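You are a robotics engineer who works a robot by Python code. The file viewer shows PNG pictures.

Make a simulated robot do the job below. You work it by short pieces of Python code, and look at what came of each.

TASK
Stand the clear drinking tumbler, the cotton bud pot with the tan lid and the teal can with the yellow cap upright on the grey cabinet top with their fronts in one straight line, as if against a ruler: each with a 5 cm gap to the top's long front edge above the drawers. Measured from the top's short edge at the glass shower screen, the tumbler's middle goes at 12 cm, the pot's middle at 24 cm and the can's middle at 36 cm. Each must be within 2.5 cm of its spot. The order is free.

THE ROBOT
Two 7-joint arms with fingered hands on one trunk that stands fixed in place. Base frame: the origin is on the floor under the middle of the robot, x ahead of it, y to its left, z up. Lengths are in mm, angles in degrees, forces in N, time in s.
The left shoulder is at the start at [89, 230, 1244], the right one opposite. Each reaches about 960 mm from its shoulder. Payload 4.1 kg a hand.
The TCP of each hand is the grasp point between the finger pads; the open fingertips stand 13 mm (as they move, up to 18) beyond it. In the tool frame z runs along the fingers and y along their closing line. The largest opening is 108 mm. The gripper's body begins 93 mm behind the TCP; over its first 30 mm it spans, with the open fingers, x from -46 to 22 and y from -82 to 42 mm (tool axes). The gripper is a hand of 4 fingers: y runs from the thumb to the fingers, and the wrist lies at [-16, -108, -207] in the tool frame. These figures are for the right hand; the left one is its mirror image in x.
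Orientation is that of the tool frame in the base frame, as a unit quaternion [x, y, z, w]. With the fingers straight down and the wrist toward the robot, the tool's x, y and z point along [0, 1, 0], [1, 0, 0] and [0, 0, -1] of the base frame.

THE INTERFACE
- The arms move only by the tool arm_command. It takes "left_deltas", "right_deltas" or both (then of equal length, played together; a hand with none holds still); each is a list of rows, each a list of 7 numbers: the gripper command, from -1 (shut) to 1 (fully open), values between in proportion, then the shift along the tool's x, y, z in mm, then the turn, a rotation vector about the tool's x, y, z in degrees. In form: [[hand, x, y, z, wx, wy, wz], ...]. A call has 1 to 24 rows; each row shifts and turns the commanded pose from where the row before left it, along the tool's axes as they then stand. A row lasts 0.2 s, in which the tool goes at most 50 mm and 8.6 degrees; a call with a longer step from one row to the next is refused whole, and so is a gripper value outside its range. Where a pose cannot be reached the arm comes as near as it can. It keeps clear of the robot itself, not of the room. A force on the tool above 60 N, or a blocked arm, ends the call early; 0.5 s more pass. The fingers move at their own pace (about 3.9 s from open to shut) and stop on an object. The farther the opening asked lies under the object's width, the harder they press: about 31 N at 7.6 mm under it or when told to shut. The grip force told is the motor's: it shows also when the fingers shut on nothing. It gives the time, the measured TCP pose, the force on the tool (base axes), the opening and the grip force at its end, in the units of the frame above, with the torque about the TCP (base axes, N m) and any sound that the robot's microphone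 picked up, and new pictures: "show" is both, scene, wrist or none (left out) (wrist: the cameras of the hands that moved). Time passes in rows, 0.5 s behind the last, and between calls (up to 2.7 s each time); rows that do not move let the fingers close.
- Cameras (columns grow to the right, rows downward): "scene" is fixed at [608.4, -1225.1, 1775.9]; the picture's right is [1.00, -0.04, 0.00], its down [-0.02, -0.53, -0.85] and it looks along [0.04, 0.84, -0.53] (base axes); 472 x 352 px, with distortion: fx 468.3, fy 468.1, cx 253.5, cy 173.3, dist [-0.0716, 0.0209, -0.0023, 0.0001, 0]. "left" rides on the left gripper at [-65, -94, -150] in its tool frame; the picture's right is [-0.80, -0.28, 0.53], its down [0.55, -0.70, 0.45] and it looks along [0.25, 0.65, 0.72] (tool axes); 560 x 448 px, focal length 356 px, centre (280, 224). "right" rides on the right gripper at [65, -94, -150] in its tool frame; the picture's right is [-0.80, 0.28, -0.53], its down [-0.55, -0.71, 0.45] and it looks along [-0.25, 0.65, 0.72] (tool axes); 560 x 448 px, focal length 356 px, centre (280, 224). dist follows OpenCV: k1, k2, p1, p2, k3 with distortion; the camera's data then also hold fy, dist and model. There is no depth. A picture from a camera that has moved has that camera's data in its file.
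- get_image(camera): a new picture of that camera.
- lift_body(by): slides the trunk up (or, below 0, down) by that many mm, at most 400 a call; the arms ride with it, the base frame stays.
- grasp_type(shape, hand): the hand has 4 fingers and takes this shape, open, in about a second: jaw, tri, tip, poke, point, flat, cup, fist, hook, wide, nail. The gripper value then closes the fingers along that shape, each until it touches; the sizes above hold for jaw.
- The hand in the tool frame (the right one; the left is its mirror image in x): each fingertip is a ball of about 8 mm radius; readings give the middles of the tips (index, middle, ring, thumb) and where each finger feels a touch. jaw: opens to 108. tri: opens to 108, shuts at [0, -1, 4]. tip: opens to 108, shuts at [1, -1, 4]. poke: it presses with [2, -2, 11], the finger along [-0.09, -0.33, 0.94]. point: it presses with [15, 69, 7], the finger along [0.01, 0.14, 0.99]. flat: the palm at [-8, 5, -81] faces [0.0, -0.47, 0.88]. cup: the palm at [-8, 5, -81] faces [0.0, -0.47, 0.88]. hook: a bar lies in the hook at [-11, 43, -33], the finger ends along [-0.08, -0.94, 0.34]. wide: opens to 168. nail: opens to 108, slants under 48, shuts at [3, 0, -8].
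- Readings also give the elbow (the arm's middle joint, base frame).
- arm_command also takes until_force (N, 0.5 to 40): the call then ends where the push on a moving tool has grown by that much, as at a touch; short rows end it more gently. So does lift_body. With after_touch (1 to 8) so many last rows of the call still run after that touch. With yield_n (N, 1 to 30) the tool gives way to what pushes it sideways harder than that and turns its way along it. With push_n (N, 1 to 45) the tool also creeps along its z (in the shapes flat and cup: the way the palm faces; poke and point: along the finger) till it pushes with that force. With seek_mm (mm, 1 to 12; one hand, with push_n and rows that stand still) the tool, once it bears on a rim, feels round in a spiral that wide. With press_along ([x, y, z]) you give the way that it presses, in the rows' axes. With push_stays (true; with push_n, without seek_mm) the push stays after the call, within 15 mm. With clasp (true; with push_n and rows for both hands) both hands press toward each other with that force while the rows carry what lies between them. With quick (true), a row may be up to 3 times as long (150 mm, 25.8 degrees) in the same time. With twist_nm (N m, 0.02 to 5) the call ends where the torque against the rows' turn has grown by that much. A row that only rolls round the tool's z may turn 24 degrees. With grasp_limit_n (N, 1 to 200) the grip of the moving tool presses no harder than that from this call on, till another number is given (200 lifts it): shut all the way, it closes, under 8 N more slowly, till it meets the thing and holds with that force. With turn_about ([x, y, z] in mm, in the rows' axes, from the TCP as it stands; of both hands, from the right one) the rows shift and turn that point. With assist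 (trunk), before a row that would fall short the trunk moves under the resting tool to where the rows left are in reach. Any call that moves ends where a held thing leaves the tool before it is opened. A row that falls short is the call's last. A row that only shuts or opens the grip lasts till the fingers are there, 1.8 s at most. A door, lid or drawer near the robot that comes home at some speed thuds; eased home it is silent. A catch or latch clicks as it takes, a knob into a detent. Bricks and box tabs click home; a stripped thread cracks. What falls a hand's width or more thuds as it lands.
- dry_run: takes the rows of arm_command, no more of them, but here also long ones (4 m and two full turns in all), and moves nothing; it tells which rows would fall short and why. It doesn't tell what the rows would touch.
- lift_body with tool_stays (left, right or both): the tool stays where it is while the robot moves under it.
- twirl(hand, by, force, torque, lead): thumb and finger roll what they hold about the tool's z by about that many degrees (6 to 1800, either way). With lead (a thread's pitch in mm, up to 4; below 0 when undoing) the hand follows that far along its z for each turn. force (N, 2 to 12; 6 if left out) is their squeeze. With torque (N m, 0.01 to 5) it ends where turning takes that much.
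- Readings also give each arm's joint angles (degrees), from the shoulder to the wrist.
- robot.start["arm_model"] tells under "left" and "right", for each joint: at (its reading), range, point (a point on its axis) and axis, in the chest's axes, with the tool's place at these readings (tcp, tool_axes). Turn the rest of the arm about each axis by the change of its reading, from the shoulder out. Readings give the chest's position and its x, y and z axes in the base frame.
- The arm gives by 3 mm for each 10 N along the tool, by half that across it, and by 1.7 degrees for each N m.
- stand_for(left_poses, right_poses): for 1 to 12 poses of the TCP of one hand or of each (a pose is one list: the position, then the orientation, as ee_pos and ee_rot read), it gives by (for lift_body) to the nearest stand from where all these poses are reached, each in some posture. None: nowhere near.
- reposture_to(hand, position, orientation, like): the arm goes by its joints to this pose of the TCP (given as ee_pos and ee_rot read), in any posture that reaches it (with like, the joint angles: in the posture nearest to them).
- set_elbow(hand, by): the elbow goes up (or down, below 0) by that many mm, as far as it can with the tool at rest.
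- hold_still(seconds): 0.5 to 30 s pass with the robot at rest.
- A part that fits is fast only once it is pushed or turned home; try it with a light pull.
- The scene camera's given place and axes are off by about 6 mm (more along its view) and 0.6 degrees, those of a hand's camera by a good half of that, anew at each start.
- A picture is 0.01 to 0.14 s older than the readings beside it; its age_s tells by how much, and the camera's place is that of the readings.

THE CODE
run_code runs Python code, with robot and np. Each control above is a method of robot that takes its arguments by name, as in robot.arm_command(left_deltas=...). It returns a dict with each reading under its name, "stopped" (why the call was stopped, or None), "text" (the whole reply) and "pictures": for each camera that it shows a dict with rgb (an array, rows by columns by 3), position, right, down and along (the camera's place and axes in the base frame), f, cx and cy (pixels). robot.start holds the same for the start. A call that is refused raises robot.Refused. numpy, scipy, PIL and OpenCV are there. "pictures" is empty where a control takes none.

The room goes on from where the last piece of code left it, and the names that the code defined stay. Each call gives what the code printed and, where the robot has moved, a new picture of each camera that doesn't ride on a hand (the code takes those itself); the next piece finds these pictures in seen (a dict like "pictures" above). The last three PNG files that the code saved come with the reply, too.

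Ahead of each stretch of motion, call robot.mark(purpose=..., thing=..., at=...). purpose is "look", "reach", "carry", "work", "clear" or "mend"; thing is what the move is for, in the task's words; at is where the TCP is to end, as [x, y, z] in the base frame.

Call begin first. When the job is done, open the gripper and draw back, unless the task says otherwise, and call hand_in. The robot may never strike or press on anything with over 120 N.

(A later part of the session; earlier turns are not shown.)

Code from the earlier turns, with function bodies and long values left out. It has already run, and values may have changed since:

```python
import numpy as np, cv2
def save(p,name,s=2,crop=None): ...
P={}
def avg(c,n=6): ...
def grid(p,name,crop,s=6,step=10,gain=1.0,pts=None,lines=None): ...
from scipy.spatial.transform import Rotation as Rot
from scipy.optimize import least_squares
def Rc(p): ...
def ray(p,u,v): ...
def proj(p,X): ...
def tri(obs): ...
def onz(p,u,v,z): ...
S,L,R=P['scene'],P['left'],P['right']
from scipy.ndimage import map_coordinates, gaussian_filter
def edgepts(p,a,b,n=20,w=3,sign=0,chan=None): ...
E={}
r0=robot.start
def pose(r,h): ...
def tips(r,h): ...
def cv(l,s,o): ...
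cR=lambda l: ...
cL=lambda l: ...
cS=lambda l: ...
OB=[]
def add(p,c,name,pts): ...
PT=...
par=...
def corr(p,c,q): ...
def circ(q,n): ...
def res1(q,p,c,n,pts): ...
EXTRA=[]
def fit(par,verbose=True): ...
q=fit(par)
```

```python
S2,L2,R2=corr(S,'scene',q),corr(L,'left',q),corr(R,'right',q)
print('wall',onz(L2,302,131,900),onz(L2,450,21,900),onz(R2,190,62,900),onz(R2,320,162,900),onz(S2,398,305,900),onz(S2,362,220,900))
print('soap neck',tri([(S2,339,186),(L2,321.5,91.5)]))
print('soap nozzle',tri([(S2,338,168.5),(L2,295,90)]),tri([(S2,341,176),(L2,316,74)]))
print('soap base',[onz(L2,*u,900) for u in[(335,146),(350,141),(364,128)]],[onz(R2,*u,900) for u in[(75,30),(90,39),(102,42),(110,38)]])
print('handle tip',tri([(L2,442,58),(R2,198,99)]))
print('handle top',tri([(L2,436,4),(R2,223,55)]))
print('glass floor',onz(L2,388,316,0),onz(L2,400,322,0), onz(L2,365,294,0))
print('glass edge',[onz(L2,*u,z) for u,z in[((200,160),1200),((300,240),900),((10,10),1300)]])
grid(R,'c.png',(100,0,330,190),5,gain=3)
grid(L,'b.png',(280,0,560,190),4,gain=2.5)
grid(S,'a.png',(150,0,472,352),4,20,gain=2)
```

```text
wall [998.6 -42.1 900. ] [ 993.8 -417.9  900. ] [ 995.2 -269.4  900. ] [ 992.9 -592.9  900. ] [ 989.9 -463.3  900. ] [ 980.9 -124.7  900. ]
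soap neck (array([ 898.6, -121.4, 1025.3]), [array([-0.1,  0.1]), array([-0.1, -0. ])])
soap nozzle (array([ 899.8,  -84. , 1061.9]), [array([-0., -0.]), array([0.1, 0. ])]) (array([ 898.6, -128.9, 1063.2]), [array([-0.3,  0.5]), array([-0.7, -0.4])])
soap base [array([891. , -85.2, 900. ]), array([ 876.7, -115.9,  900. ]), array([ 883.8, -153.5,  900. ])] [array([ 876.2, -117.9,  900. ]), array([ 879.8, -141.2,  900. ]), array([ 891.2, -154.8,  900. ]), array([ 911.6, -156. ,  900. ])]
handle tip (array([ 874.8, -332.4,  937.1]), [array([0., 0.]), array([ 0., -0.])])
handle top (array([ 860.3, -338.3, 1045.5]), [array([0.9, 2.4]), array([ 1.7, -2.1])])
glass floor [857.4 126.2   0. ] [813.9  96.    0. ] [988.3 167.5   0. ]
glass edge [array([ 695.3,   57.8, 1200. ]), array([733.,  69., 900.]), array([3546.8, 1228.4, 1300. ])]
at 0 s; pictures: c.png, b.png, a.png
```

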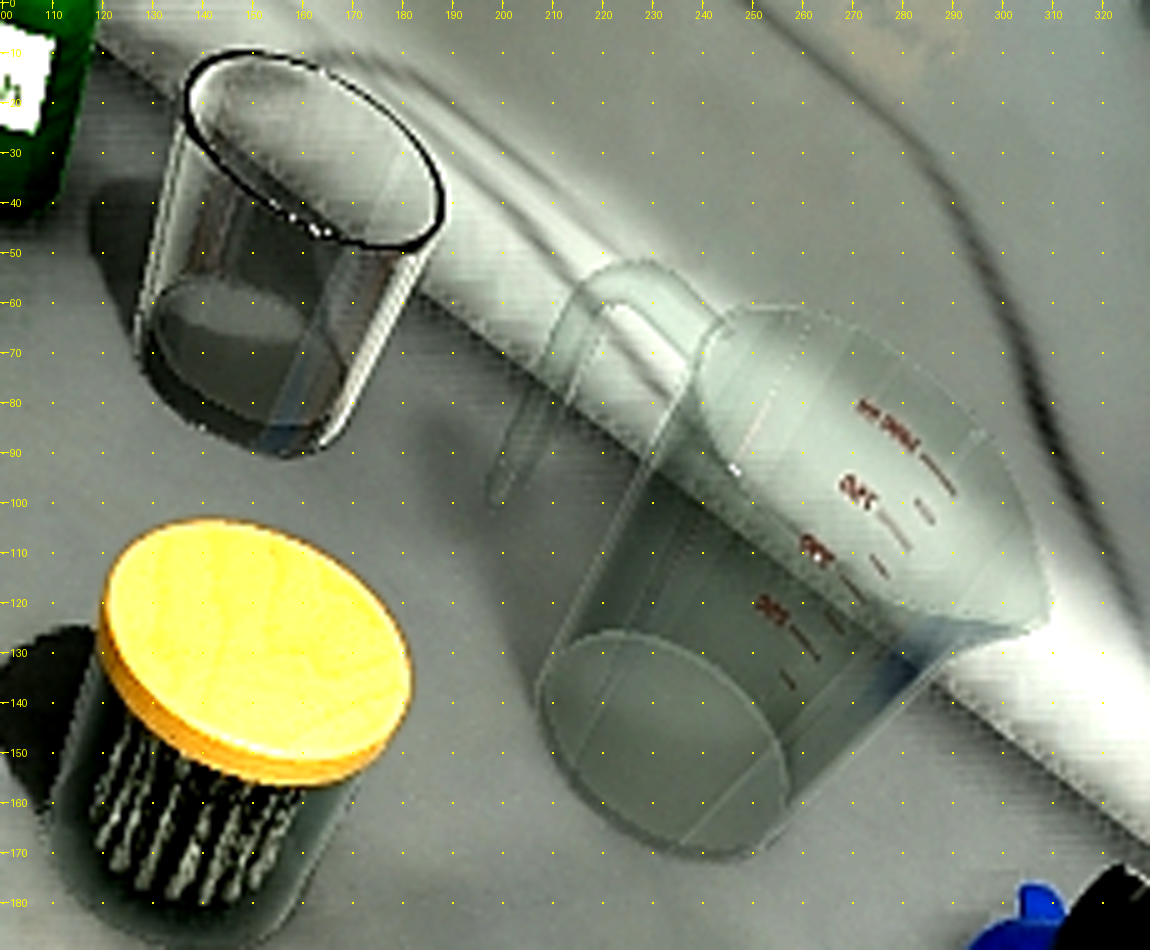

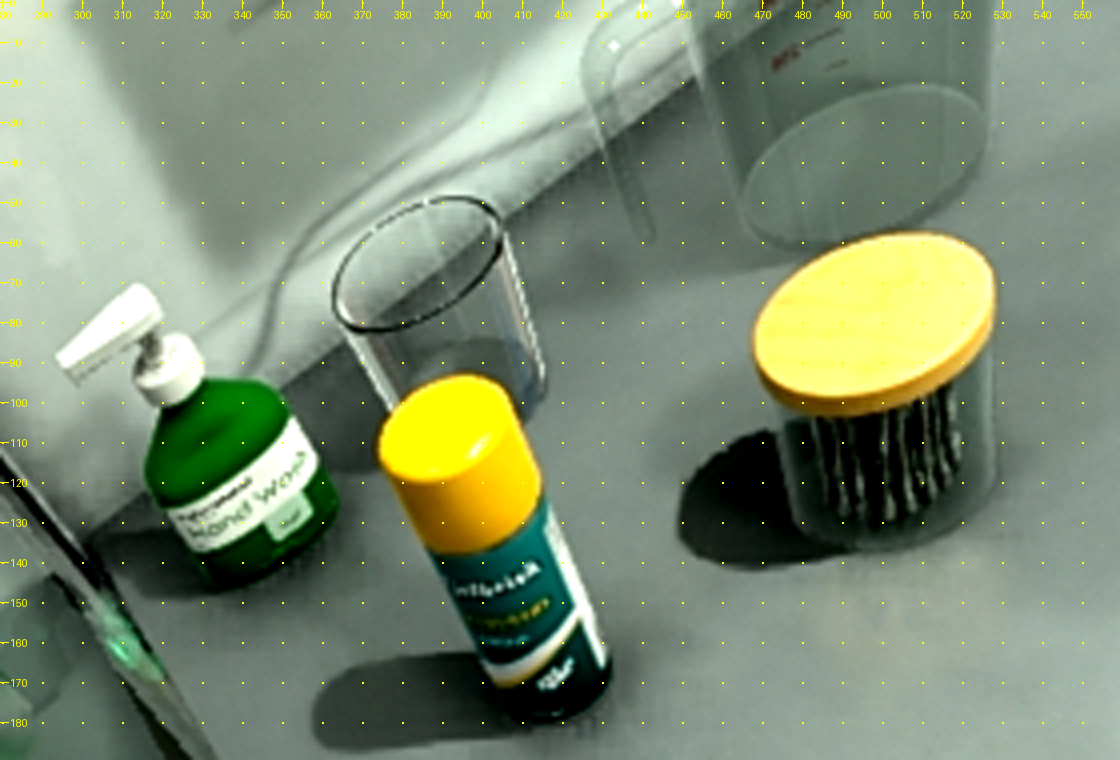

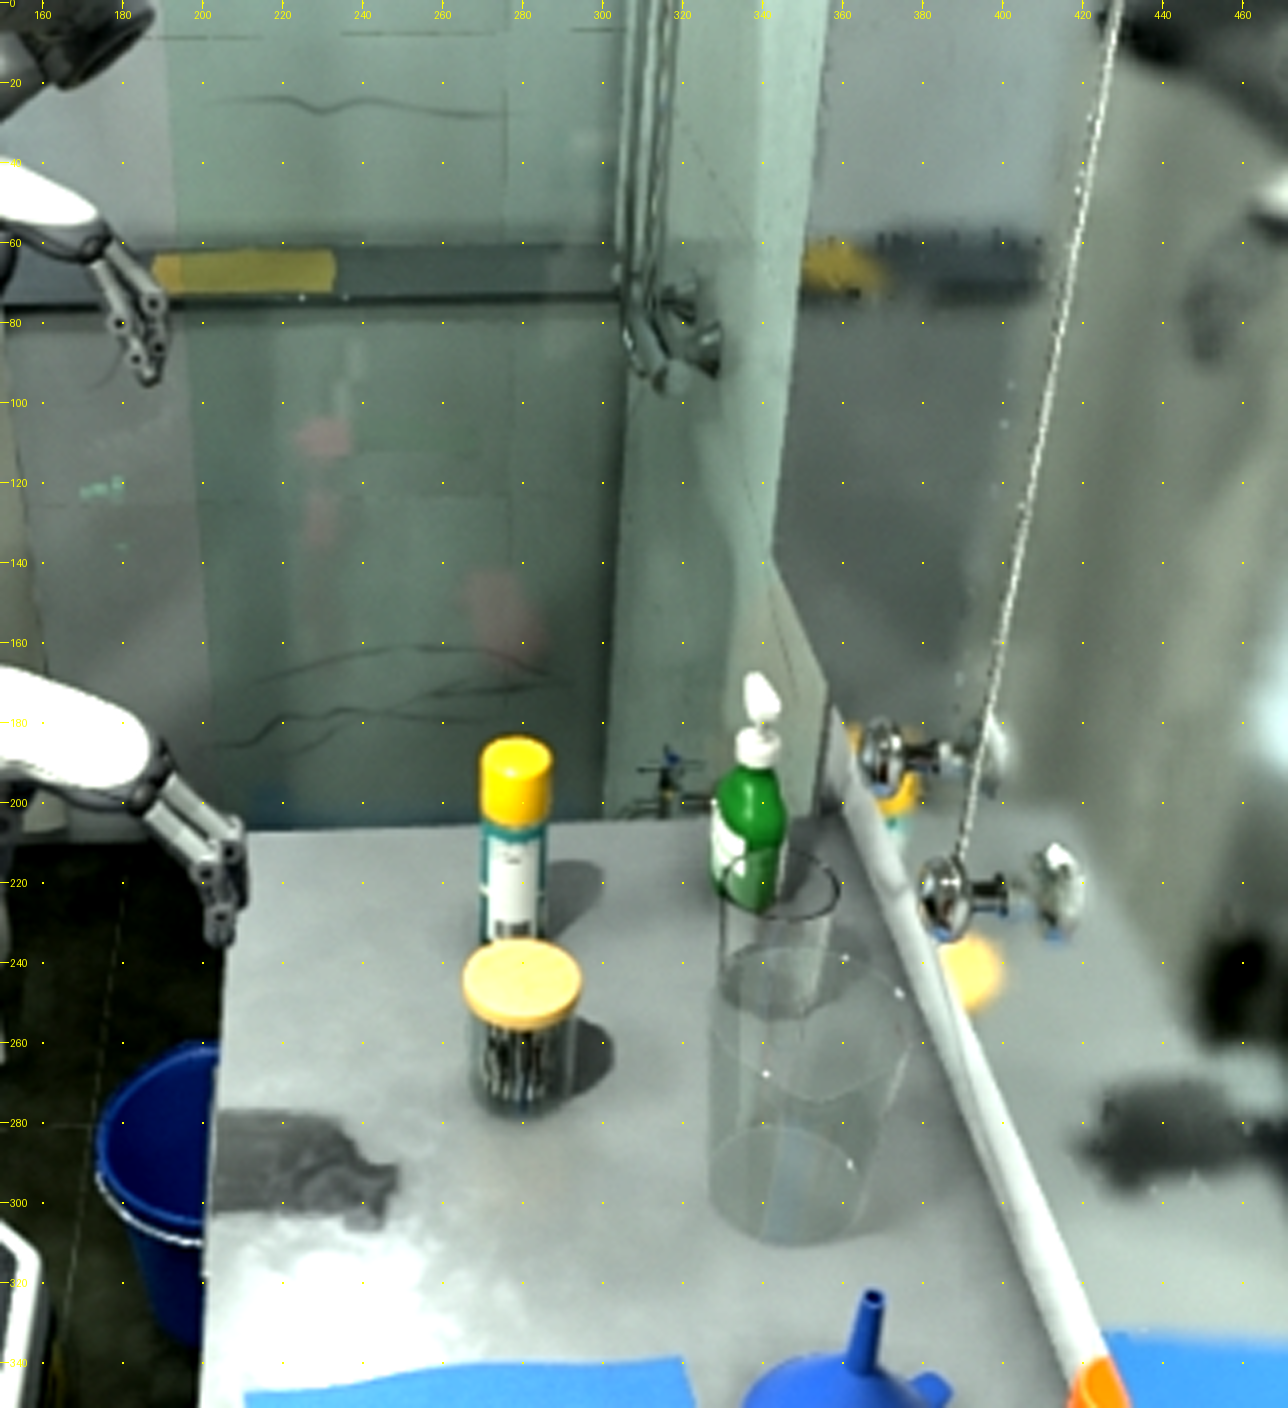

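```python
def onx(p,u,v,x):
    o,d=ray(p,u,v);return o+d*(x-o[0])/d[0]
def ony(p,u,v,y):
    o,d=ray(p,u,v);return o+d*(y-o[1])/d[1]
M=onz(S2,391,242,990);print(M); m=(M[0]+710)/2;print('mirror x',m)
for u in[(342,138),(357,176),(400,279),(432,351),(355,0),(389,222),(429,0),(399,223),(380,188)]: print(u,onx(S2,*u,m))
print('R',[onx(R2,*u,m) for u in[(462,0),(535,75),(560,58)]])
print('R wall',[onx(R2,*u,994) for u in[(380,0),(560,174)]])
print('knobs',ony(S2,380,224,onx(S2,399,223,m)[1]),ony(S2,364,188,onx(S2,380,188,m)[1]))
print('glass edge',[ony(S2,*u,y) for u in[(190,10),(201,180)] for y in (-20,20,60,100)])
print(robot.start['text'])
```

```text
[ 995.7 -332.4  990. ]
mirror x 852.8525603143479
(342, 138) [ 852.9 -273.8 1264.7]
(357, 176) [ 852.9 -429.1 1258.7]
(400, 279) [ 852.9 -722.8 1257.5]
(432, 351) [ 852.9 -859.9 1263.4]
(355, 0) [ 852.9 -263.2 1574. ]
(389, 222) [ 852.9 -637.5 1302.5]
(429, 0) [ 852.9 -634.1 1653. ]
(399, 223) [ 852.9 -676.4 1331.1]
(380, 188) [ 852.9 -570.7 1324.7]
R [array([ 852.9, -529.2, 1279.2]), array([ 852.9, -653.6, 1279.6]), array([ 852.9, -654.7, 1305.5])]
R wall [array([ 994. , -476.4, 1192.4]), array([ 994. , -914.7, 1190.5])]
knobs [ 823.  -676.4 1330.6] [ 824.5 -570.7 1325.8]
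glass edge [array([ 498.9,  -20. , 1502.9]), array([ 495.3,   20. , 1493.7]), array([ 491.7,   60. , 1484.5]), array([ 488.2,  100. , 1475.4]), array([494.3, -20. , 993.7]), array([490.6,  20. , 967.7]), array([486.9,  60. , 941.7]), array([483.2, 100. , 915.6])]
time: 0.0
left_ee_pos: [413.1, -24.9, 1289.6]
left_ee_rot: [0.706, 0.708, 0.0, 0.0]
left_force: [-0.8, -0.3, -0.1]
left_wrist_torque: [0.01, 0.01, 0.0]
left_gripper_width: 107.8
left_grip_force: 0.0
left_shape: jaw
left_fingertips: [[-8.8, 61.3, 4.2], [10.1, 61.0, 3.9], [27.5, 62.1, 0.4], [6.9, -60.9, 2.2]]
left_joint angles: [118.1, 42.6, -58.1, 110.3, -87.7, 105.3, -86.2]
left_elbow: [396.2, 308.0, 1460.2]
right_ee_pos: [474.8, -479.3, 1187.2]
right_ee_rot: [0.707, 0.707, 0.0, 0.0]
right_force: [-0.6, -0.6, -0.6]
right_wrist_torque: [0.0, 0.03, -0.02]
right_gripper_width: 108.0
right_grip_force: 0.1
right_shape: jaw
right_fingertips: [[9.0, 61.5, 4.3], [-9.7, 61.9, 4.3], [-28.1, 61.2, 0.2], [-6.9, -61.2, 1.9]]
right_joint angles: [-0.6, 89.2, 32.3, 129.0, 86.2, -86.2, 38.5]
right_elbow: [98.6, -623.2, 1226.6]
trunk travel left (down, up): [-720.0, 220.0]
chest position: [3.9, -2.4, 1212.7]
chest axes: [[1.0, 0.0, -0.0029], [0.0, 1.0, 0.0019], [0.0029, -0.0019, 1.0]]
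at 0 s; pictures: none, as the robot has not moved
```

```python
from scipy.spatial.transform import Slerp
from scipy.interpolate import BSpline
def ori(phi,th):
    a,t=np.radians([phi,th]);y=np.array([np.cos(a),np.sin(a),0]);h=np.array([-np.sin(a),np.cos(a),0])
    z=h*np.sin(t)+np.array([0,0,-np.cos(t)]);return Rot.from_matrix(np.c_[np.cross(y,z),y,z])
def gv(w): return float(np.clip(w/54-1,-1,1))
def path(p0,Q0,ctrl,Q1=None,n=None,vmax=40,rspan=(0,1)):
    C=np.array([p0]+list(ctrl),float);k=min(2,len(C)-1)
    t=np.r_[[0]*k,np.linspace(0,1,len(C)-k+1),[1]*k];X=BSpline(t,C,k)(np.linspace(0,1,400))
    s=np.r_[0,np.cumsum(np.linalg.norm(np.diff(X,axis=0),axis=1))]
    Q1=Q0 if Q1 is None else Q1;ang=np.degrees((Q0.inv()*Q1).magnitude())
    if n is None: n=int(np.ceil(max(s[-1]*1.34/vmax,ang*1.34/8.3/(rspan[1]-rspan[0]),3)))
    u=(np.arange(n)+.5)/n;v=np.minimum(1,np.minimum(u,1-u)/.25);f=np.cumsum(v)/v.sum()
    sl=Slerp([0,1],Rot.concatenate([Q0,Q1]))
    return [(np.array([np.interp(a*s[-1],s,X[:,i]) for i in range(3)]),sl(float(np.clip((a-rspan[0])/(rspan[1]-rspan[0]),0,1)))) for a in f]
def rows(p0,Q0,W,g):
    out=[];g=np.broadcast_to(g,len(W))
    for (p,Q),gg in zip(W,g):
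        out.append([float(gg)]+Q0.inv().apply(p-p0).tolist()+np.degrees((Q0.inv()*Q).as_rotvec()).tolist());p0,Q0=p,Q
    return out
def box(a,b):
    return np.array(np.meshgrid(*[np.linspace(a[i],b[i],max(2,int((b[i]-a[i])/10)+1)) for i in range(3)])).reshape(3,-1).T
sph=np.random.default_rng(0).normal(size=(200,3));sph/=np.linalg.norm(sph,axis=1)[:,None]
HP=np.r_[box([-37,53,-30],[18,72,12]),box([-48,50,-80],[22,78,-30]),box([-51,-82,-140],[25,60,-80]),box([-20,-70,-30],[5,-53,11]),box([-20,-70,-80],[25,-35,-45]),sph*30+[65,-94,-150],sph*55+[-16,-108,-207]]
CY={'can':(718,-180,23,1063),'pot':(710,-326,37,993),'tum':(894,-238,40,991),'jug':(868,-426,62,1045),'handle':(870,-342,16,1048),'soap':(898,-134,24,1066),'soap2':(898,-105,24,1066)}
def clear(W,extra=None,skip=()):
    H=HP if extra is None else np.r_[HP,extra]
    X=np.concatenate([p+Q.apply(H) for p,Q in W]);o={}
    for k,(x,y,r,h) in CY.items():
        if k in skip: continue
        a=np.hypot(X[:,0]-x,X[:,1]-y)-r;b=X[:,2]-h
        o[k]=np.where((a<0)&(b<0),np.maximum(a,b),np.hypot(a.clip(0),b.clip(0))).min()
    o['wall']=994-X[:,0].max();o['top']=X[:,2].min()-900
    o['glass']=np.hypot((490-X[:,0]).clip(0),(-25-X[:,1]).clip(0)).min()
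    o['mirror']=np.linalg.norm(np.c_[(850-X[:,0]).clip(0),(X[:,1]+260).clip(0),(1255-X[:,2]).clip(0)],axis=1).min()
    return {k:round(float(v)) for k,v in o.items()}
p0,Q0=pose(r0,'right')
Qc=ori(-62,55);gc=np.array([718.1,-180.2,992]);pre=gc-Qc.apply([0,0,75])
W=path(p0,Q0,[gc-Qc.apply([0,0,190]),pre],Qc,rspan=(0,.9));print(len(W),clear(W),clear([(gc,Qc)]))
Qd=ori(0,0)
seq=[(pre,Qc),(gc,Qc),(np.array([582.5,-397,992]),Qc),(np.array([540,-420,1100]),Qc),(np.array([710,-326,1100]),Qd),(np.array([710,-326,962]),Qd),(np.array([595,-277,962]),Qd),(np.array([595,-277,1040]),Qd),(np.array([894,-232,1040]),Qd),(np.array([894,-232,965]),Qd),(np.array([597,-151,965]),Qd)]
print(robot.dry_run(right_deltas=rows(p0,Q0,seq,1))['text'])
print(robot.dry_run(right_deltas=rows(p0,Q0,W,1))['text'])
for ph,th in[(0,0),(-15,0),(-15,10),(-30,10),(-30,0),(-45,10),(-80,30),(-90,45)]:
    Q=ori(ph,th);g=np.array([894,-238,967])+Q.apply([6,0,0]);print(ph,th,clear([(g,Q)],skip=('can','pot')),np.linalg.norm(g+Q.apply([-16,-108,-207])-[85,-235,1220]))
```

```text
15 {'can': 44, 'pot': 17, 'tum': 150, 'jug': 161, 'handle': 157, 'soap': 198, 'soap2': 214, 'wall': 279, 'top': 98, 'glass': 111, 'mirror': 242} {'can': 18, 'pot': 10, 'tum': 85, 'jug': 149, 'handle': 131, 'soap': 137, 'soap2': 153, 'wall': 224, 'top': 55, 'glass': 83, 'mirror': 245}
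every row is in reach
right fingertips at the last pose, as now bent (base frame): [[657.0, -141.0, 963.0], [658.0, -160.0, 963.0], [658.0, -178.0, 967.0], [535.0, -157.0, 965.0]]
every row is in reach
right fingertips at the last pose, as now bent (base frame): [[699.0, -257.0, 1042.0], [690.0, -263.0, 1026.0], [678.0, -270.0, 1014.0], [632.0, -155.0, 1030.0]]
0 0 {'tum': 12, 'jug': 81, 'handle': 43, 'soap': 49, 'soap2': 75, 'wall': 22, 'top': 55, 'glass': 113, 'mirror': 52} 702.6279242956402
-15 0 {'tum': 12, 'jug': 81, 'handle': 46, 'soap': 44, 'soap2': 51, 'wall': 17, 'top': 55, 'glass': 91, 'mirror': 57} 703.7633167972989
-15 10 {'tum': 12, 'jug': 66, 'handle': 31, 'soap': 56, 'soap2': 73, 'wall': 19, 'top': 50, 'glass': 117, 'mirror': 58} 694.9611950312225
-30 10 {'tum': 12, 'jug': 54, 'handle': 26, 'soap': 44, 'soap2': 53, 'wall': 21, 'top': 50, 'glass': 98, 'mirror': 63} 694.5317790886917
-30 0 {'tum': 12, 'jug': 69, 'handle': 41, 'soap': 28, 'soap2': 30, 'wall': 18, 'top': 55, 'glass': 75, 'mirror': 64} 713.2147070590448
-45 10 {'tum': 12, 'jug': 41, 'handle': 15, 'soap': 30, 'soap2': 39, 'wall': 29, 'top': 50, 'glass': 86, 'mirror': 71} 703.2932079961939
-80 30 {'tum': 12, 'jug': 41, 'handle': 4, 'soap': 8, 'soap2': 37, 'wall': 61, 'top': 41, 'glass': 72, 'mirror': 124} 689.4557415289805
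-90 45 {'tum': 10, 'jug': 48, 'handle': 10, 'soap': 10, 'soap2': 39, 'wall': 75, 'top': 37, 'glass': 50, 'mirror': 146} 673.57905870245
at 0 s; pictures: scene
```

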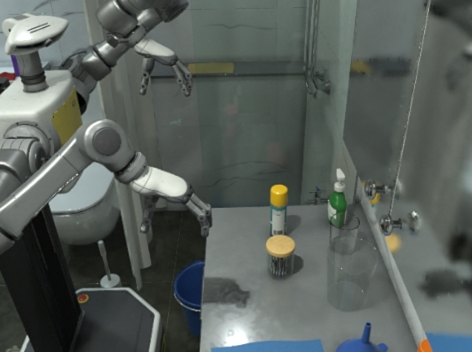

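```python
for ph,th in[(-62,45),(-70,50),(-75,50),(-72,55),(-80,50)]:
    Q=ori(ph,th);pre=gc-Q.apply([0,0,70])
    W=path(p0,Q0,[gc-Q.apply([0,0,190]),pre],Q,rspan=(0,.95));print(ph,th,len(W),clear(W+path(pre,Q,[gc])))
```

```text
-62 45 13 {'can': 15, 'pot': 10, 'tum': 84, 'jug': 149, 'handle': 131, 'soap': 136, 'soap2': 152, 'wall': 223, 'top': 57, 'glass': 71, 'mirror': 217}
-70 50 15 {'can': 16, 'pot': 19, 'tum': 92, 'jug': 151, 'handle': 132, 'soap': 144, 'soap2': 161, 'wall': 232, 'top': 56, 'glass': 57, 'mirror': 238}
-75 50 15 {'can': 16, 'pot': 24, 'tum': 98, 'jug': 151, 'handle': 133, 'soap': 149, 'soap2': 160, 'wall': 237, 'top': 56, 'glass': 40, 'mirror': 244}
-72 55 16 {'can': 18, 'pot': 21, 'tum': 95, 'jug': 151, 'handle': 133, 'soap': 146, 'soap2': 162, 'wall': 234, 'top': 55, 'glass': 53, 'mirror': 251}
-80 50 16 {'can': 16, 'pot': 28, 'tum': 104, 'jug': 151, 'handle': 136, 'soap': 154, 'soap2': 155, 'wall': 243, 'top': 56, 'glass': 24, 'mirror': 250}
at 0 s; pictures: none, as the robot has not moved
```

```python
cur=r0
def go(W,g,**kw):
    global cur
    p,Q=pose(cur,'right')
    cur=robot.arm_command(right_deltas=rows(p,Q,W,g),**kw);rep()
def rep():
    print('stopped',cur['stopped'],{k[6:]:v for k,v in cur.items() if k.startswith('right')},{k:v for k,v in cur.items() if 'sound' in k or k=='time' or k=='chest position'})
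Qc=ori(-70,50);pre=gc-Qc.apply([0,0,70])
W=path(p0,Q0,[gc-Qc.apply([0,0,190]),pre],Qc,rspan=(0,.95))
print(robot.dry_run(right_deltas=rows(p0,Q0,W,1))['text'])
robot.mark(purpose='reach',thing='teal can with the yellow cap',at=gc.tolist())
go(W,gv(80))
print(pre,np.degrees((pose(cur,'right')[1].inv()*Qc).as_rotvec()))
def ring(x,y,z,r): a=np.linspace(0,2*np.pi,60);return np.c_[x+r*np.cos(a),y+r*np.sin(a),0*a+z]
def overlay(p,c,name,crop,s,names=('t_top','t_bot','p_top','p_bot','c_top','c_cap','c_bot'),step=20,gain=1):
    pc=corr(p,c,q);pts=[]
    for n in names:
        X=ring(*circ(q,n))
        if ((X-pc['position'])@pc['along']).min()>20: pts+=list(proj(pc,X))
    grid(p,name,crop,s,step,gain,pts=pts)
R1=avg('right',3);overlay(R1,'right','a.png',(0,0,560,448),2)
```

```text
every row is in reach
right fingertips at the last pose, as now bent (base frame): [[696.0, -251.0, 1043.0], [685.0, -256.0, 1028.0], [671.0, -261.0, 1017.0], [643.0, -141.0, 1032.0]]
stopped None {'ee_pos': [600.4, -249.9, 1095.2], 'ee_rot': [0.891, 0.3, 0.335, -0.06], 'force': [-0.1, 0.0, -0.1], 'wrist_torque': [0.0, -0.02, -0.01], 'gripper_width': 81.2, 'grip_force': 0.0, 'shape': 'jaw', 'fingertips': [[8.5, 46.8, 3.6], [-10.1, 47.1, 4.2], [-26.8, 49.8, 0.2], [-5.4, -48.0, 3.2]], 'joint angles': [-66.1, 140.8, 53.4, 137.3, 30.7, -71.8, 172.7], 'elbow': [268.6, -504.7, 1387.5], 'hand out of reach, approached as far as the arm can': 'row 11 (row 11: joint 1, 7 at its end (1 is at the shoulder); short by 28.0 mm and 7.0 degrees)', "joints allow a turn about the tool's z of": [0.0, -80.0]} {'time': 4.3, 'chest position': [3.7, -2.1, 1212.9]}
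[ 667.7 -198.5 1037. ] [-6.9  9.7 14.6]
at 4 s; pictures: scene, a.png
```

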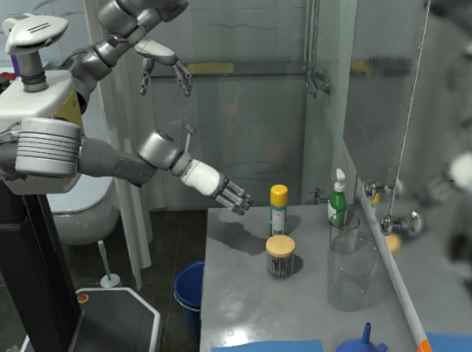

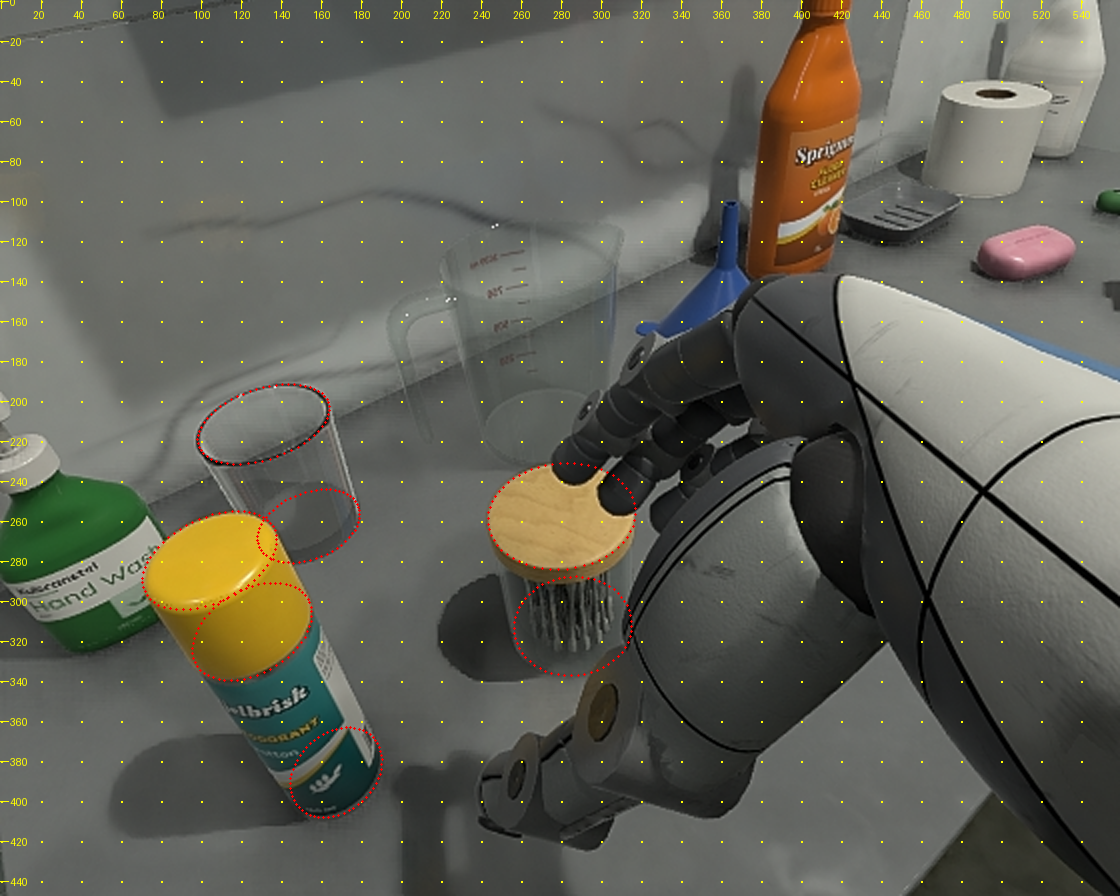

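```python
print(cur['text'])
AM=robot.start['arm_model']['right'];AT=np.array(AM['at']);RG=np.array(AM['range']);PTS=np.array(AM['point']);AX=np.array(AM['axis']);AX/=np.linalg.norm(AX,axis=1)[:,None]
def rv(a,t):
    K=np.array([[0,-a[2],a[1]],[a[2],0,-a[0]],[-a[1],a[0],0]]);return np.eye(3)+np.sin(t)*K+(1-np.cos(t))*K@K
def fk(j,dz=0):
    Rm=np.array(cur['chest axes']).T;t=np.array(cur['chest position'])+[0,0,dz];ps=[];ax=[]
    for i in range(7):
        ps.append(Rm@PTS[i]+t);ax.append(Rm@AX[i]);M=rv(AX[i],np.radians(j[i]-AT[i]));t=t+Rm@(PTS[i]-M@PTS[i]);Rm=Rm@M
    return Rm@np.array(AM['tcp'])+t,Rm@np.array(AM['tool_axes']).T,np.array(ps),np.array(ax)
def jac(j,dz=0):
    p,M,ps,ax=fk(j,dz);return p,M,ps,np.r_[np.cross(ax,p-ps).T/300,ax.T]
def ik(j,p,Q,dz=0,it=30):
    j=np.array(j,float)
    for _ in range(it):
        a,M,ps,J=jac(j,dz);e=np.r_[(p-a)/300,Rot.from_matrix(Q.as_matrix()@M.T).as_rotvec()]
        if np.linalg.norm(e)<1e-4: return j
        d=J.T@np.linalg.solve(J@J.T+1e-4*np.eye(6),e);j+=np.degrees(d*min(1,.4/np.abs(d).max()))
    return None
def manifold(j,p,Q,dz=0,N=40,st=6):
    out=[j]
    for sg in(1,-1):
        k=j.copy();prev=sg*np.linalg.svd(jac(k,dz)[3])[2][-1];l=[]
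        for i in range(N):
            n=np.linalg.svd(jac(k,dz)[3])[2][-1];n*=np.sign(n@prev);prev=n
            k=ik(k+st*n,p,Q,dz)
            if k is None: break
            l.append(k)
        out=out+l if sg==1 else l[::-1]+out
    return out
marg=lambda j:np.minimum(j-RG[:,0],RG[:,1]-j).min()
j=np.array(cur['right_joint angles']);print(fk(j)[0],fk(j)[2])
p1,Q1=pose(cur,'right')
for nm,p,Q in[('now',p1,Q1),('grasp',gc,Qc),('place',np.array([582.5,-397,992]),Qc)]:
    print(nm)
    for k in manifold(ik(j,p,Q),p,Q)[::4]: print(k,fk(k)[2][3],round(marg(k)))
```

```text
time: 4.3
left_ee_pos: [413.0, -24.5, 1289.8]
left_ee_rot: [0.707, 0.707, 0.0, -0.001]
left_force: [-0.3, 0.0, 0.0]
left_wrist_torque: [-0.01, -0.01, 0.0]
left_gripper_width: 107.8
left_grip_force: 0.1
left_shape: jaw
left_fingertips: [[-8.8, 61.3, 4.2], [10.1, 61.0, 3.9], [27.5, 62.1, 0.4], [6.9, -60.9, 2.2]]
left_joint angles: [118.2, 42.5, -58.1, 110.2, -87.6, 105.4, -86.2]
left_elbow: [395.5, 308.9, 1458.2]
right_ee_pos: [600.4, -249.9, 1095.2]
right_ee_rot: [0.891, 0.3, 0.335, -0.06]
right_force: [-0.1, 0.0, -0.1]
right_wrist_torque: [0.0, -0.02, -0.01]
right_gripper_width: 81.2
right_grip_force: 0.0
right_shape: jaw
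right_fingertips: [[8.5, 46.8, 3.6], [-10.1, 47.1, 4.2], [-26.8, 49.8, 0.2], [-5.4, -48.0, 3.2]]
right_joint angles: [-66.1, 140.8, 53.4, 137.3, 30.7, -71.8, 172.7]
right_elbow: [268.6, -504.7, 1387.5]
right hand out of reach, approached as far as the arm can: row 11 (row 11: joint 1, 7 at its end (1 is at the shoulder); short by 28.0 mm and 7.0 degrees)
right joints allow a turn about the tool's z of: [0.0, -80.0]
trunk travel left (down, up): [-720.0, 220.0]
chest position: [3.7, -2.1, 1212.9]
chest axes: [[1.0, 0.0, -0.0033], [0.0, 1.0, 0.0011], [0.0033, -0.0011, 1.0]]
[ 597.2 -249.  1097.3] [[  70.2 -165.4 1213.3]
 [  50.4 -235.2 1225.7]
 [ 108.5 -319.  1278.7]
 [ 271.  -503.5 1389.7]
 [ 323.5 -430.  1326.5]
 [ 409.2 -232.4 1235.8]
 [ 452.8 -245.8 1205.2]]
now
[-149.5  216.6  181.1  128.2  -21.9 -102.8   59.4] [ 269.9 -193.3  932.6] -83
[-151.7  203.5  171.9  130.   -13.4 -106.3   74.5] [ 267.6 -277.3  933.1] -86
[-151.9  190.2  163.5  131.8   -4.5 -107.4   90. ] [ 266.3 -358.6  956.4] -86
[-149.9  176.8  155.   133.5    4.2 -106.2  105.5] [ 266.3 -431.3 1001.1] -84
[-145.3  164.1  145.2  134.7   12.  -102.6  120.2] [ 267.5 -488.8 1063.4] -79
[-137.1  153.1  133.1  135.5   18.2  -97.4  133.3] [ 269.3 -525.4 1134.1] -71
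[-125.4  145.1  118.6  135.7   22.7  -91.8  143.8] [ 271.  -541.4 1200.1] -59
[-111.4  140.5  102.7  135.8   25.8  -86.6  152.1] [ 272.1 -543.3 1255.5] -45
[-96.4 138.5  86.3 136.   28.  -81.6 159.1] [ 272.6 -536.9 1302.5] -30
[-81.3 138.6  69.8 136.3  29.6 -76.7 165.7] [ 272.6 -523.9 1345.5] -15
[-66.5 140.9  53.3 136.7  30.4 -71.2 172.7] [ 272.1 -503.3 1388.6] -1
[-53.  145.9  37.4 137.   29.8 -64.7 181.2] [ 271.  -471.  1433.7] -9
[-42.1 153.8  23.1 137.1  27.1 -56.9 192. ] [ 269.5 -422.8 1478.6] -20
[-34.8 163.8  11.4 136.5  21.4 -48.7 205.4] [ 267.9 -360.8 1514.3] -33
[-30.8 174.2   2.4 135.1  12.8 -41.4 220.9] [ 267.2 -294.9 1534.2] -49
[-28.9 183.8  -4.4 133.2   2.2 -36.  237.8] [ 267.3 -233.  1539.2] -66
[-28.3 192.7  -9.7 130.8  -9.5 -32.5 255.5] [ 268.1 -176.9 1532.9] -84
[-28.5 201.2 -14.3 128.4 -21.4 -31.  273.7] [ 269.4 -124.7 1517.2] -102
[-29.6 210.1 -18.8 126.1 -32.7 -31.8 292.2] [ 271.   -73.4 1491.2] -120
[-32.1 220.1 -24.6 124.3 -42.4 -35.2 310.2] [ 273.1  -21.8 1450.8] -138
[-37.1 231.1 -33.2 123.1 -48.8 -41.7 326.4] [ 275.6   25.3 1392.7] -154
grasp
[-148.1  239.2  193.9   95.6  -47.   -62.5   80.7] [237.9 -55.8 958.3] -92
[-152.   227.8  179.8   96.8  -40.8  -71.    91.3] [ 242.5 -122.8  930.8] -86
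[-152.6  215.3  167.2   98.1  -33.1  -78.9  103. ] [ 254.2 -198.   922.2] -87
[-150.4  202.9  155.4   99.6  -24.5  -85.2  115.6] [ 271.9 -271.7  935.2] -84
[-145.9  191.4  143.5  101.2  -15.1  -89.5  128.8] [ 293.6 -336.2  968.1] -80
[-139.1  181.3  131.1  102.9   -5.6  -91.6  142. ] [ 316.9 -386.  1016.4] -73
[-130.1  173.2  117.6  104.4    3.6  -91.5  154.7] [ 339.2 -418.2 1074.2] -64
[-119.3  167.7  103.2  105.8   11.9  -89.5  166.6] [ 358.7 -432.6 1135.6] -53
[-107.1  164.9   88.1  107.    19.2  -85.8  177.5] [ 374.5 -430.7 1196.6] -41
[-94.4 164.8  72.6 108.2  25.5 -80.9 187.9] [ 386.3 -414.1 1255.3] -28
[-81.9 167.6  57.2 109.4  30.8 -74.5 198.2] [ 393.8 -382.5 1310.7] -26
[-70.6 173.4  42.5 110.4  34.7 -66.6 209.1] [ 396.  -334.8 1360. ] -37
[-61.3 181.9  29.  111.2  36.6 -57.3 221. ] [ 392.  -272.2 1397.6] -49
[-54.6 192.2  17.  111.4  35.8 -47.3 234.3] [ 381.8 -201.3 1417. ] -62
[-50.6 202.7   6.6 110.9  31.3 -37.7 249.3] [ 367.7 -133.8 1416.6] -77
[-48.8 212.   -2.2 109.5  23.2 -29.7 265.8] [ 353.3  -79.3 1402.4] -94
[-48.4 219.5  -9.4 107.4  12.2 -23.8 283.3] [ 341.1  -39.7 1382.6] -111
[-48.9 225.4 -15.2 104.7  -0.4 -19.6 301.3] [ 331.1  -11.4 1361.6] -129
[-49.9 230.3 -19.9 101.8 -13.9 -16.7 319.5] [ 322.8    9.7 1340.8] -147
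[-51.5 234.7 -24.1  99.  -27.6 -15.  337.8] [ 315.    27.  1319.1] -166
[-53.8 239.2 -28.7  96.5 -41.1 -14.7 356.3] [ 306.7   42.6 1294.2] -184
place
[-174.1  201.2  185.5  127.3   -9.7  -79.3   86. ] [ 138.7 -315.2  887.8] -108
[-177.5  187.1  176.3  128.    -7.2  -79.2  102.5] [ 117.1 -399.9  915.6] -112
[-178.6  172.5  167.4  128.5   -5.   -78.3  119.2] [ 108.9 -476.5  966.2] -113
[-176.9  158.4  157.4  128.8   -3.2  -76.8  135.4] [ 114.6 -536.5 1033.1] -111
[-171.2  145.8  145.1  128.7   -1.9  -74.9  150.4] [ 131.3 -574.  1104.7] -105
[-160.7  136.8  130.   128.4   -0.9  -73.   162.6] [ 151.5 -589.8 1165.7] -95
[-147.1  131.6  113.4  128.    -0.1  -71.5  171.4] [ 169.2 -592.7 1210. ] -81
[-132.   129.    96.3  127.7    0.8  -70.3  178.2] [ 183.7 -589.9 1243. ] -66
[-116.4  128.2   79.1  127.7    1.6  -69.1  184.1] [ 196.7 -584.  1270.5] -50
[-100.8  128.8   61.9  128.     2.2  -67.9  190. ] [ 210.1 -575.1 1296.7] -35
[-85.6 131.2  44.8 128.4   2.4 -66.5 196.7] [ 225.5 -561.3 1324.9] -25
[-71.9 136.   28.1 128.9   1.9 -64.6 205.4] [ 245.8 -537.9 1358.3] -33
[-61.2 144.3  13.  129.1   0.2 -62.  217.6] [ 273.4 -497.5 1396.4] -46
[-55.1 155.7   0.8 128.8  -2.9 -59.3 233. ] [ 306.  -437.1 1429.5] -61
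[-52.8 168.6  -8.6 128.1  -7.1 -57.  250.1] [ 337.7 -363.3 1446.1] -78
[-53.1 181.7 -16.7 127.1 -11.6 -55.9 267.8] [ 364.2 -284.5 1441.5] -96
[-55.4 194.7 -24.6 126.1 -16.1 -55.9 285.6] [ 383.1 -207.3 1415.5] -114
[-59.7 207.4 -33.1 125.1 -19.9 -57.1 303.2] [ 392.8 -137.4 1370. ] -131
[-66.2 219.1 -43.1 124.2 -22.6 -59.3 320. ] [ 392.3  -81.1 1309. ] -148
[-75.4 228.9 -55.  123.5 -23.9 -62.2 335.4] [ 382.2  -43.  1240.5] -163
[-87.1 236.1 -68.9 123.  -24.  -65.1 349.1] [ 365.3  -23.9 1173.2] -177
at 4 s; pictures: none, as the robot has not moved
```

```python
def follow(j,W,dz=0,pr=True):
    for p,Q in W:
        j=ik(j,p,Q,dz)
        if j is None: print('fail');return
        if pr: print(p,j,fk(j)[2][3],round(marg(j)))
    return j
follow(AT,W)
jn=np.array([40,35,-45,105,-5,-90,135.])
for nm,p,Q in[('pre',pre,Qc),('grasp',gc,Qc),('place',np.array([582.5,-397,992]),Qc),('pot',np.array([710,-326,962]),Qd),('potplace',np.array([595,-277,962]),Qd),('tum',np.array([894,-232,965]),Qd),('tumplace',np.array([597,-151,965]),Qd)]:
    print(nm)
    j0=ik(jn if Q is Qc else [40,50,-20,90,60,-70,50],p,Q,it=80)
    if j0 is None: continue
    for k in manifold(j0,p,Q)[::3]:
        if marg(k)>0: print(k,fk(k)[2][3],round(marg(k)))
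```

```text
-180.1  889.2] 18
[ 29.    4.5 -18.1 117.  -29.3 -98.7  99.4] [ 287.  -240.8  891.9] 16
[  30.8   14.1  -25.3  118.4  -22.4 -103.1  109.7] [ 301.  -298.2  907. ] 12
[  33.5   23.2  -32.6  120.1  -15.  -106.2  120.4] [ 315.5 -350.2  933. ] 9
[  37.3   31.7  -40.1  121.8   -7.6 -107.9  131.3] [ 329.9 -395.   968.5] 7
[  42.1   39.6  -48.2  123.6   -0.3 -108.3  142.1] [ 343.8 -431.2 1011.7] 7
[  48.3   46.4  -57.1  125.2    6.5 -107.3  152.5] [ 356.8 -457.9 1060.4] 8
[  55.7   52.1  -67.   126.7   12.4 -105.2  162.3] [ 368.5 -474.5 1112. ] 10
[  64.3   56.2  -77.8  127.9   17.3 -102.2  171.3] [ 378.5 -481.3 1163.9] 1
grasp
[ 29.4 -16.9   0.2 102.2 -42.9 -75.7  86.4] [ 263.7 -110.5  903.2] 6
[ 28.6  -7.4  -8.9 103.1 -37.2 -82.2  95. ] [ 273.7 -167.5  891.4] 16
[ 29.3   2.2 -17.5 104.3 -30.9 -87.9 104.2] [ 286.7 -225.3  892. ] 25
[ 31.2  11.5 -25.7 105.7 -24.  -92.6 113.8] [ 302.1 -280.8  904.8] 22
[ 34.1  20.4 -34.  107.3 -16.8 -96.1 123.9] [ 318.9 -331.   929. ] 19
[ 38.2  28.6 -42.6 109.1  -9.5 -98.2 134.1] [ 336.4 -374.1  962.8] 17
[ 43.4  36.  -51.6 110.8  -2.4 -99.1 144.4] [ 353.9 -408.2 1004.3] 16
[ 49.8  42.2 -61.4 112.5   4.3 -98.6 154.4] [ 370.5 -432.5 1051.3] 16
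[ 57.4  47.1 -71.8 114.   10.3 -97.1 164. ] [ 385.9 -446.5 1101.1] 8
place
[ 33.  -19.8  39.6 130.8 -19.7 -82.8  40.2] [ 275.5 -108.4  911.2] 3
[ 25.2 -13.3  29.3 130.8 -17.9 -84.6  50.7] [ 248.3 -152.7  881.1] 10
[ 18.8  -5.2  20.1 131.  -15.5 -86.2  61.8] [ 220.7 -206.4  859.6] 13
[ 13.8   4.1  12.1 131.3 -12.7 -87.4  73.6] [ 194.5 -267.4  849.9] 13
[ 10.1  14.2   4.9 131.7  -9.7 -88.   85.6] [ 171.7 -332.2  854.1] 12
[  7.5  24.8  -1.7 132.2  -6.6 -87.9  97.9] [ 153.7 -396.9  872.8] 12
[  6.   35.8  -8.  132.7  -3.7 -87.2 110.2] [ 141.6 -457.9  905.5] 11
[  5.7  46.8 -14.5 133.2  -1.  -85.8 122.5] [ 136.2 -511.5  950.4] 11
[  6.9  57.6 -21.7 133.7   1.1 -83.8 134.5] [ 137.7 -554.5 1004.3] 10
[ 10.   67.7 -30.2 134.2   2.6 -81.5 146. ] [ 145.4 -584.7 1062.3] 10
[ 15.7  76.3 -40.4 134.7   3.2 -79.1 156.2] [ 157.2 -601.6 1117.4] 9
[ 23.8  82.6 -52.3 135.1   3.2 -77.1 164.6] [ 170.1 -608.  1163.3] 7
[ 33.5  86.7 -65.1 135.4   2.7 -75.5 171.2] [ 182.3 -608.4 1198.9] 1
pot
[ 95.  -14.6 106.6  87.  -53.4 -70.2 -60.7] [ 432.5  -57.5 1203.5] 8
[ 87.3 -16.8  94.   87.9 -47.8 -76.4 -55.3] [ 426.4  -58.8 1159.9] 6
[ 79.2 -17.5  81.4  88.8 -42.  -82.  -49.6] [ 419.2  -67.4 1118.2] 6
[ 71.2 -16.7  68.8  89.8 -35.9 -87.  -43.4] [ 410.9  -82.9 1078.9] 6
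[ 63.6 -14.4  56.6  90.8 -29.3 -91.4 -36.6] [ 401.7 -105.3 1042.5] 9
[ 56.6 -10.8  44.9  92.  -22.1 -95.2 -29.1] [ 391.5 -134.6 1009.8] 12
[ 50.5  -5.8  33.9  93.3 -14.2 -98.1 -20.8] [ 380.6 -170.8  982.2] 17
[ 45.4   0.3  23.7  94.8  -5.7 -99.9 -12. ] [ 369.2 -213.1  961.6] 15
[  41.4    7.4   14.3   96.5    3.1 -100.4   -2.6] [ 357.7 -260.5  949.5] 15
[ 38.5  15.3   5.4  98.2  11.9 -99.3   7. ] [ 346.6 -311.5  947.7] 16
[ 36.8  23.9  -3.1  99.8  20.5 -96.7  16.6] [ 336.4 -363.6  957.5] 18
[ 36.4  33.  -11.7 101.3  28.4 -92.5  25.8] [ 327.8 -413.9  979.4] 23
[ 37.6  42.  -20.7 102.6  35.4 -86.8  34.4] [ 321.5 -458.9 1012.8] 28
[ 40.4  50.6 -30.6 103.7  41.2 -80.2  42.3] [ 317.9 -494.9 1055. ] 35
[ 45.2  58.2 -41.7 104.7  45.7 -73.   49.4] [ 317.2 -520.  1101.5] 39
[ 51.8  64.1 -53.7 105.4  48.8 -66.   55.6] [ 318.9 -534.  1147.7] 39
[ 59.7  68.3 -66.4 106.   50.8 -59.4  61.2] [ 322.3 -539.2 1190.5] 38
[ 68.5  70.9 -79.6 106.3  51.8 -53.1  66.5] [ 326.9 -537.7 1229.3] 38
[ 77.6  71.9 -92.9 106.4  52.  -47.2  71.6] [ 332.4 -531.1 1264.8] 38
[  86.7   71.6 -106.1  106.3   51.4  -41.2   77.2] [ 338.8 -520.  1297.9] 38
[  95.3   69.9 -119.   106.    49.8  -35.1   83.6] [ 346.1 -504.5 1329. ] 28
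[ 102.8   67.1 -131.1  105.3   46.6  -28.9   91.5] [ 354.2 -484.9 1357.5] 16
[ 108.6   63.6 -141.6  104.3   41.2  -22.8  101.4] [ 362.5 -462.9 1381.3] 5
potplace
[  41.7  -17.5   28.8  117.6  -21.1 -108.9  -25.3] [ 320.2 -107.3  944.5] 5
[  36.3  -10.7   19.5  118.9  -13.6 -111.6  -15.5] [ 310.1 -152.6  919.5] 3
[  32.2   -2.9   11.4  120.3   -5.5 -113.1   -5. ] [ 300.3 -203.6  902.5] 2
[  29.2    5.5    4.2  121.9    3.  -113.2    5.8] [ 291.1 -258.7  895.2] 2
[  27.2   14.5   -2.4  123.5   11.4 -111.6   16.7] [ 283.  -316.4  899. ] 3
[  26.3   24.1   -8.7  124.9   19.4 -108.4   27.4] [ 276.2 -374.8  914.9] 7
[  26.5   34.1  -15.2  126.2   26.5 -103.6   37.7] [ 271.4 -430.8  943.9] 11
[ 28.   44.2 -22.4 127.3  32.3 -97.4  47.3] [ 269.  -480.6  985.1] 17
[ 31.3  53.9 -30.8 128.2  36.7 -90.2  56. ] [ 269.2 -520.2 1035.5] 16
[ 36.6  62.4 -40.6 128.9  39.6 -82.7  63.9] [ 271.9 -546.8 1089.5] 15
[ 43.9  69.2 -51.8 129.4  40.9 -75.8  70.7] [ 276.3 -561.2 1141. ] 15
[ 52.6  73.9 -64.1 129.8  41.1 -69.6  76.6] [ 281.6 -566.1 1186.5] 14
[ 62.2  76.9 -76.9 130.   40.5 -64.1  81.9] [ 287.2 -564.9 1225.9] 14
[ 72.2  78.4 -89.9 130.   39.2 -59.2  86.9] [ 293.2 -559.5 1260.8] 14
[  82.3   78.6 -103.   129.7   37.4  -54.6   92.1] [ 299.5 -550.6 1293. ] 14
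[  92.2   77.5 -115.8  129.3   35.   -49.9   97.8] [ 306.6 -538.2 1324. ] 15
[ 101.5   75.3 -128.2  128.5   31.8  -45.1  104.4] [ 314.5 -521.6 1354.7] 15
[ 109.6   71.8 -139.8  127.5   27.4  -40.1  112.5] [ 323.4 -500.2 1384.8] 7
tum
[ 102.1   26.  -142.8   49.9  133.   -23.2   32.1] [ 469.5 -252.9 1303. ] 4
[ 100.5   29.3 -135.7   52.3  119.1  -24.8   39.5] [ 468.3 -273.7 1299.8] 11
[  97.7   32.7 -126.6   53.9  105.8  -28.3   44.9] [ 466.6 -296.5 1290.1] 20
[  93.7   35.5 -115.4   54.7   94.1  -33.5   47.3] [ 464.4 -318.1 1272.7] 32
[  88.8   37.2 -102.9   54.8   83.9  -39.6   47.1] [ 462.  -334.6 1249.3] 44
[ 83.5  37.5 -89.9  54.3  74.8 -45.7  45.1] [ 459.5 -344.  1222.2] 52
[ 78.4  36.3 -76.6  53.4  66.1 -51.6  41.9] [ 457.2 -345.7 1193.6] 51
[ 73.8  33.7 -63.5  52.   57.5 -57.   37.7] [ 455.2 -339.5 1165.7] 50
[ 70.2  30.1 -50.5  50.3  48.6 -61.7  32.8] [ 453.7 -325.8 1140.8] 48
[ 67.7  25.6 -37.7  48.2  39.2 -65.4  27.4] [ 452.9 -306.1 1121. ] 46
[ 66.5  20.7 -25.2  45.8  29.5 -67.9  21.6] [ 452.7 -282.2 1108. ] 44
[ 66.5  15.9 -12.6  43.2  19.5 -69.3  15.8] [ 453.2 -256.8 1102.3] 39
[ 67.6  11.4  -0.1  40.5   9.2 -69.5  10.3] [ 454.3 -232.3 1103.5] 34
[ 69.5   7.5  12.7  37.9  -1.2 -68.7   5.1] [ 455.8 -210.4 1110.5] 30
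[ 72.1   4.4  25.6  35.4 -11.7 -67.    0.6] [ 457.6 -192.4 1121.6] 27
[ 75.1   2.1  38.7  33.  -22.3 -64.8  -3.3] [ 459.6 -178.6 1135.1] 25
[ 78.3   0.6  51.9  30.9 -33.1 -62.2  -6.5] [ 461.5 -168.9 1149.8] 24
[ 81.5  -0.2  65.2  29.1 -44.  -59.3  -9. ] [ 463.3 -162.8 1164.5] 23
[ 84.5  -0.4  78.4  27.6 -55.2 -56.3 -10.9] [ 465.  -159.6 1178.4] 23
[ 87.4  -0.1  91.5  26.5 -66.6 -53.2 -12.2] [ 466.4 -158.5 1191.2] 23
[ 90.    0.7 104.5  25.7 -78.3 -50.2 -13. ] [ 467.6 -158.9 1202.9] 24
[ 92.4   1.7 117.4  25.4 -90.2 -47.2 -13.2] [ 468.6 -160.2 1213.6] 23
tumplace
[  34.4  -21.8    6.   115.5  -25.8 -106.8   -6.7] [277.7 -78.4 927.2] 1
[  32.2  -13.2   -2.2  117.   -17.9 -110.5    3.2] [ 283.8 -129.9  908.3] 5
[  31.2   -4.3   -9.4  118.6   -9.4 -112.8   13.8] [ 291.6 -184.4  899.3] 2
[  31.3    4.7  -16.   120.5   -0.7 -113.6   24.7] [ 300.7 -240.2  901. ] 1
[  32.4   13.8  -22.3  122.3    8.  -112.8   35.7] [ 311.  -295.5  913.7] 2
[  34.6   22.9  -28.7  124.    16.2 -110.4   46.5] [ 322.3 -348.6  938.1] 5
[  37.9   32.   -35.7  125.6   23.6 -106.3   56.9] [ 334.2 -396.9  974.1] 9
[  42.7   40.6  -43.7  126.9   29.7 -100.9   66.5] [ 346.  -437.  1020.2] 14
[ 49.1  48.2 -53.  128.   34.4 -94.5  75.2] [ 357.1 -466.1 1072.8] 16
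[ 56.9  54.2 -63.5 128.8  37.6 -87.8  82.9] [ 366.6 -483.1 1127.2] 15
[ 65.8  58.4 -74.9 129.3  39.4 -81.1  89.8] [ 374.5 -489.2 1179.9] 15
[ 75.3  60.8 -86.9 129.6  40.2 -74.6  96.1] [ 380.9 -486.5 1229.4] 14
[ 85.   61.5 -99.1 129.6  40.1 -68.3 102.4] [ 386.1 -476.3 1275.7] 14
[  94.6   60.6 -111.2  129.4   39.2  -61.9  108.9] [ 390.1 -459.3 1319.4] 15
[ 103.7   58.2 -123.   129.    37.4  -55.3  116. ] [ 393.  -435.4 1360.7] 15
[ 111.8   54.4 -134.   128.3   34.4  -48.7  124.2] [ 394.7 -404.6 1398.5] 13
[ 118.6   49.4 -143.8  127.3   29.9  -42.1  133.8] [ 394.9 -368.3 1430.8] 3
at 4 s; pictures: none, as the robot has not moved
```

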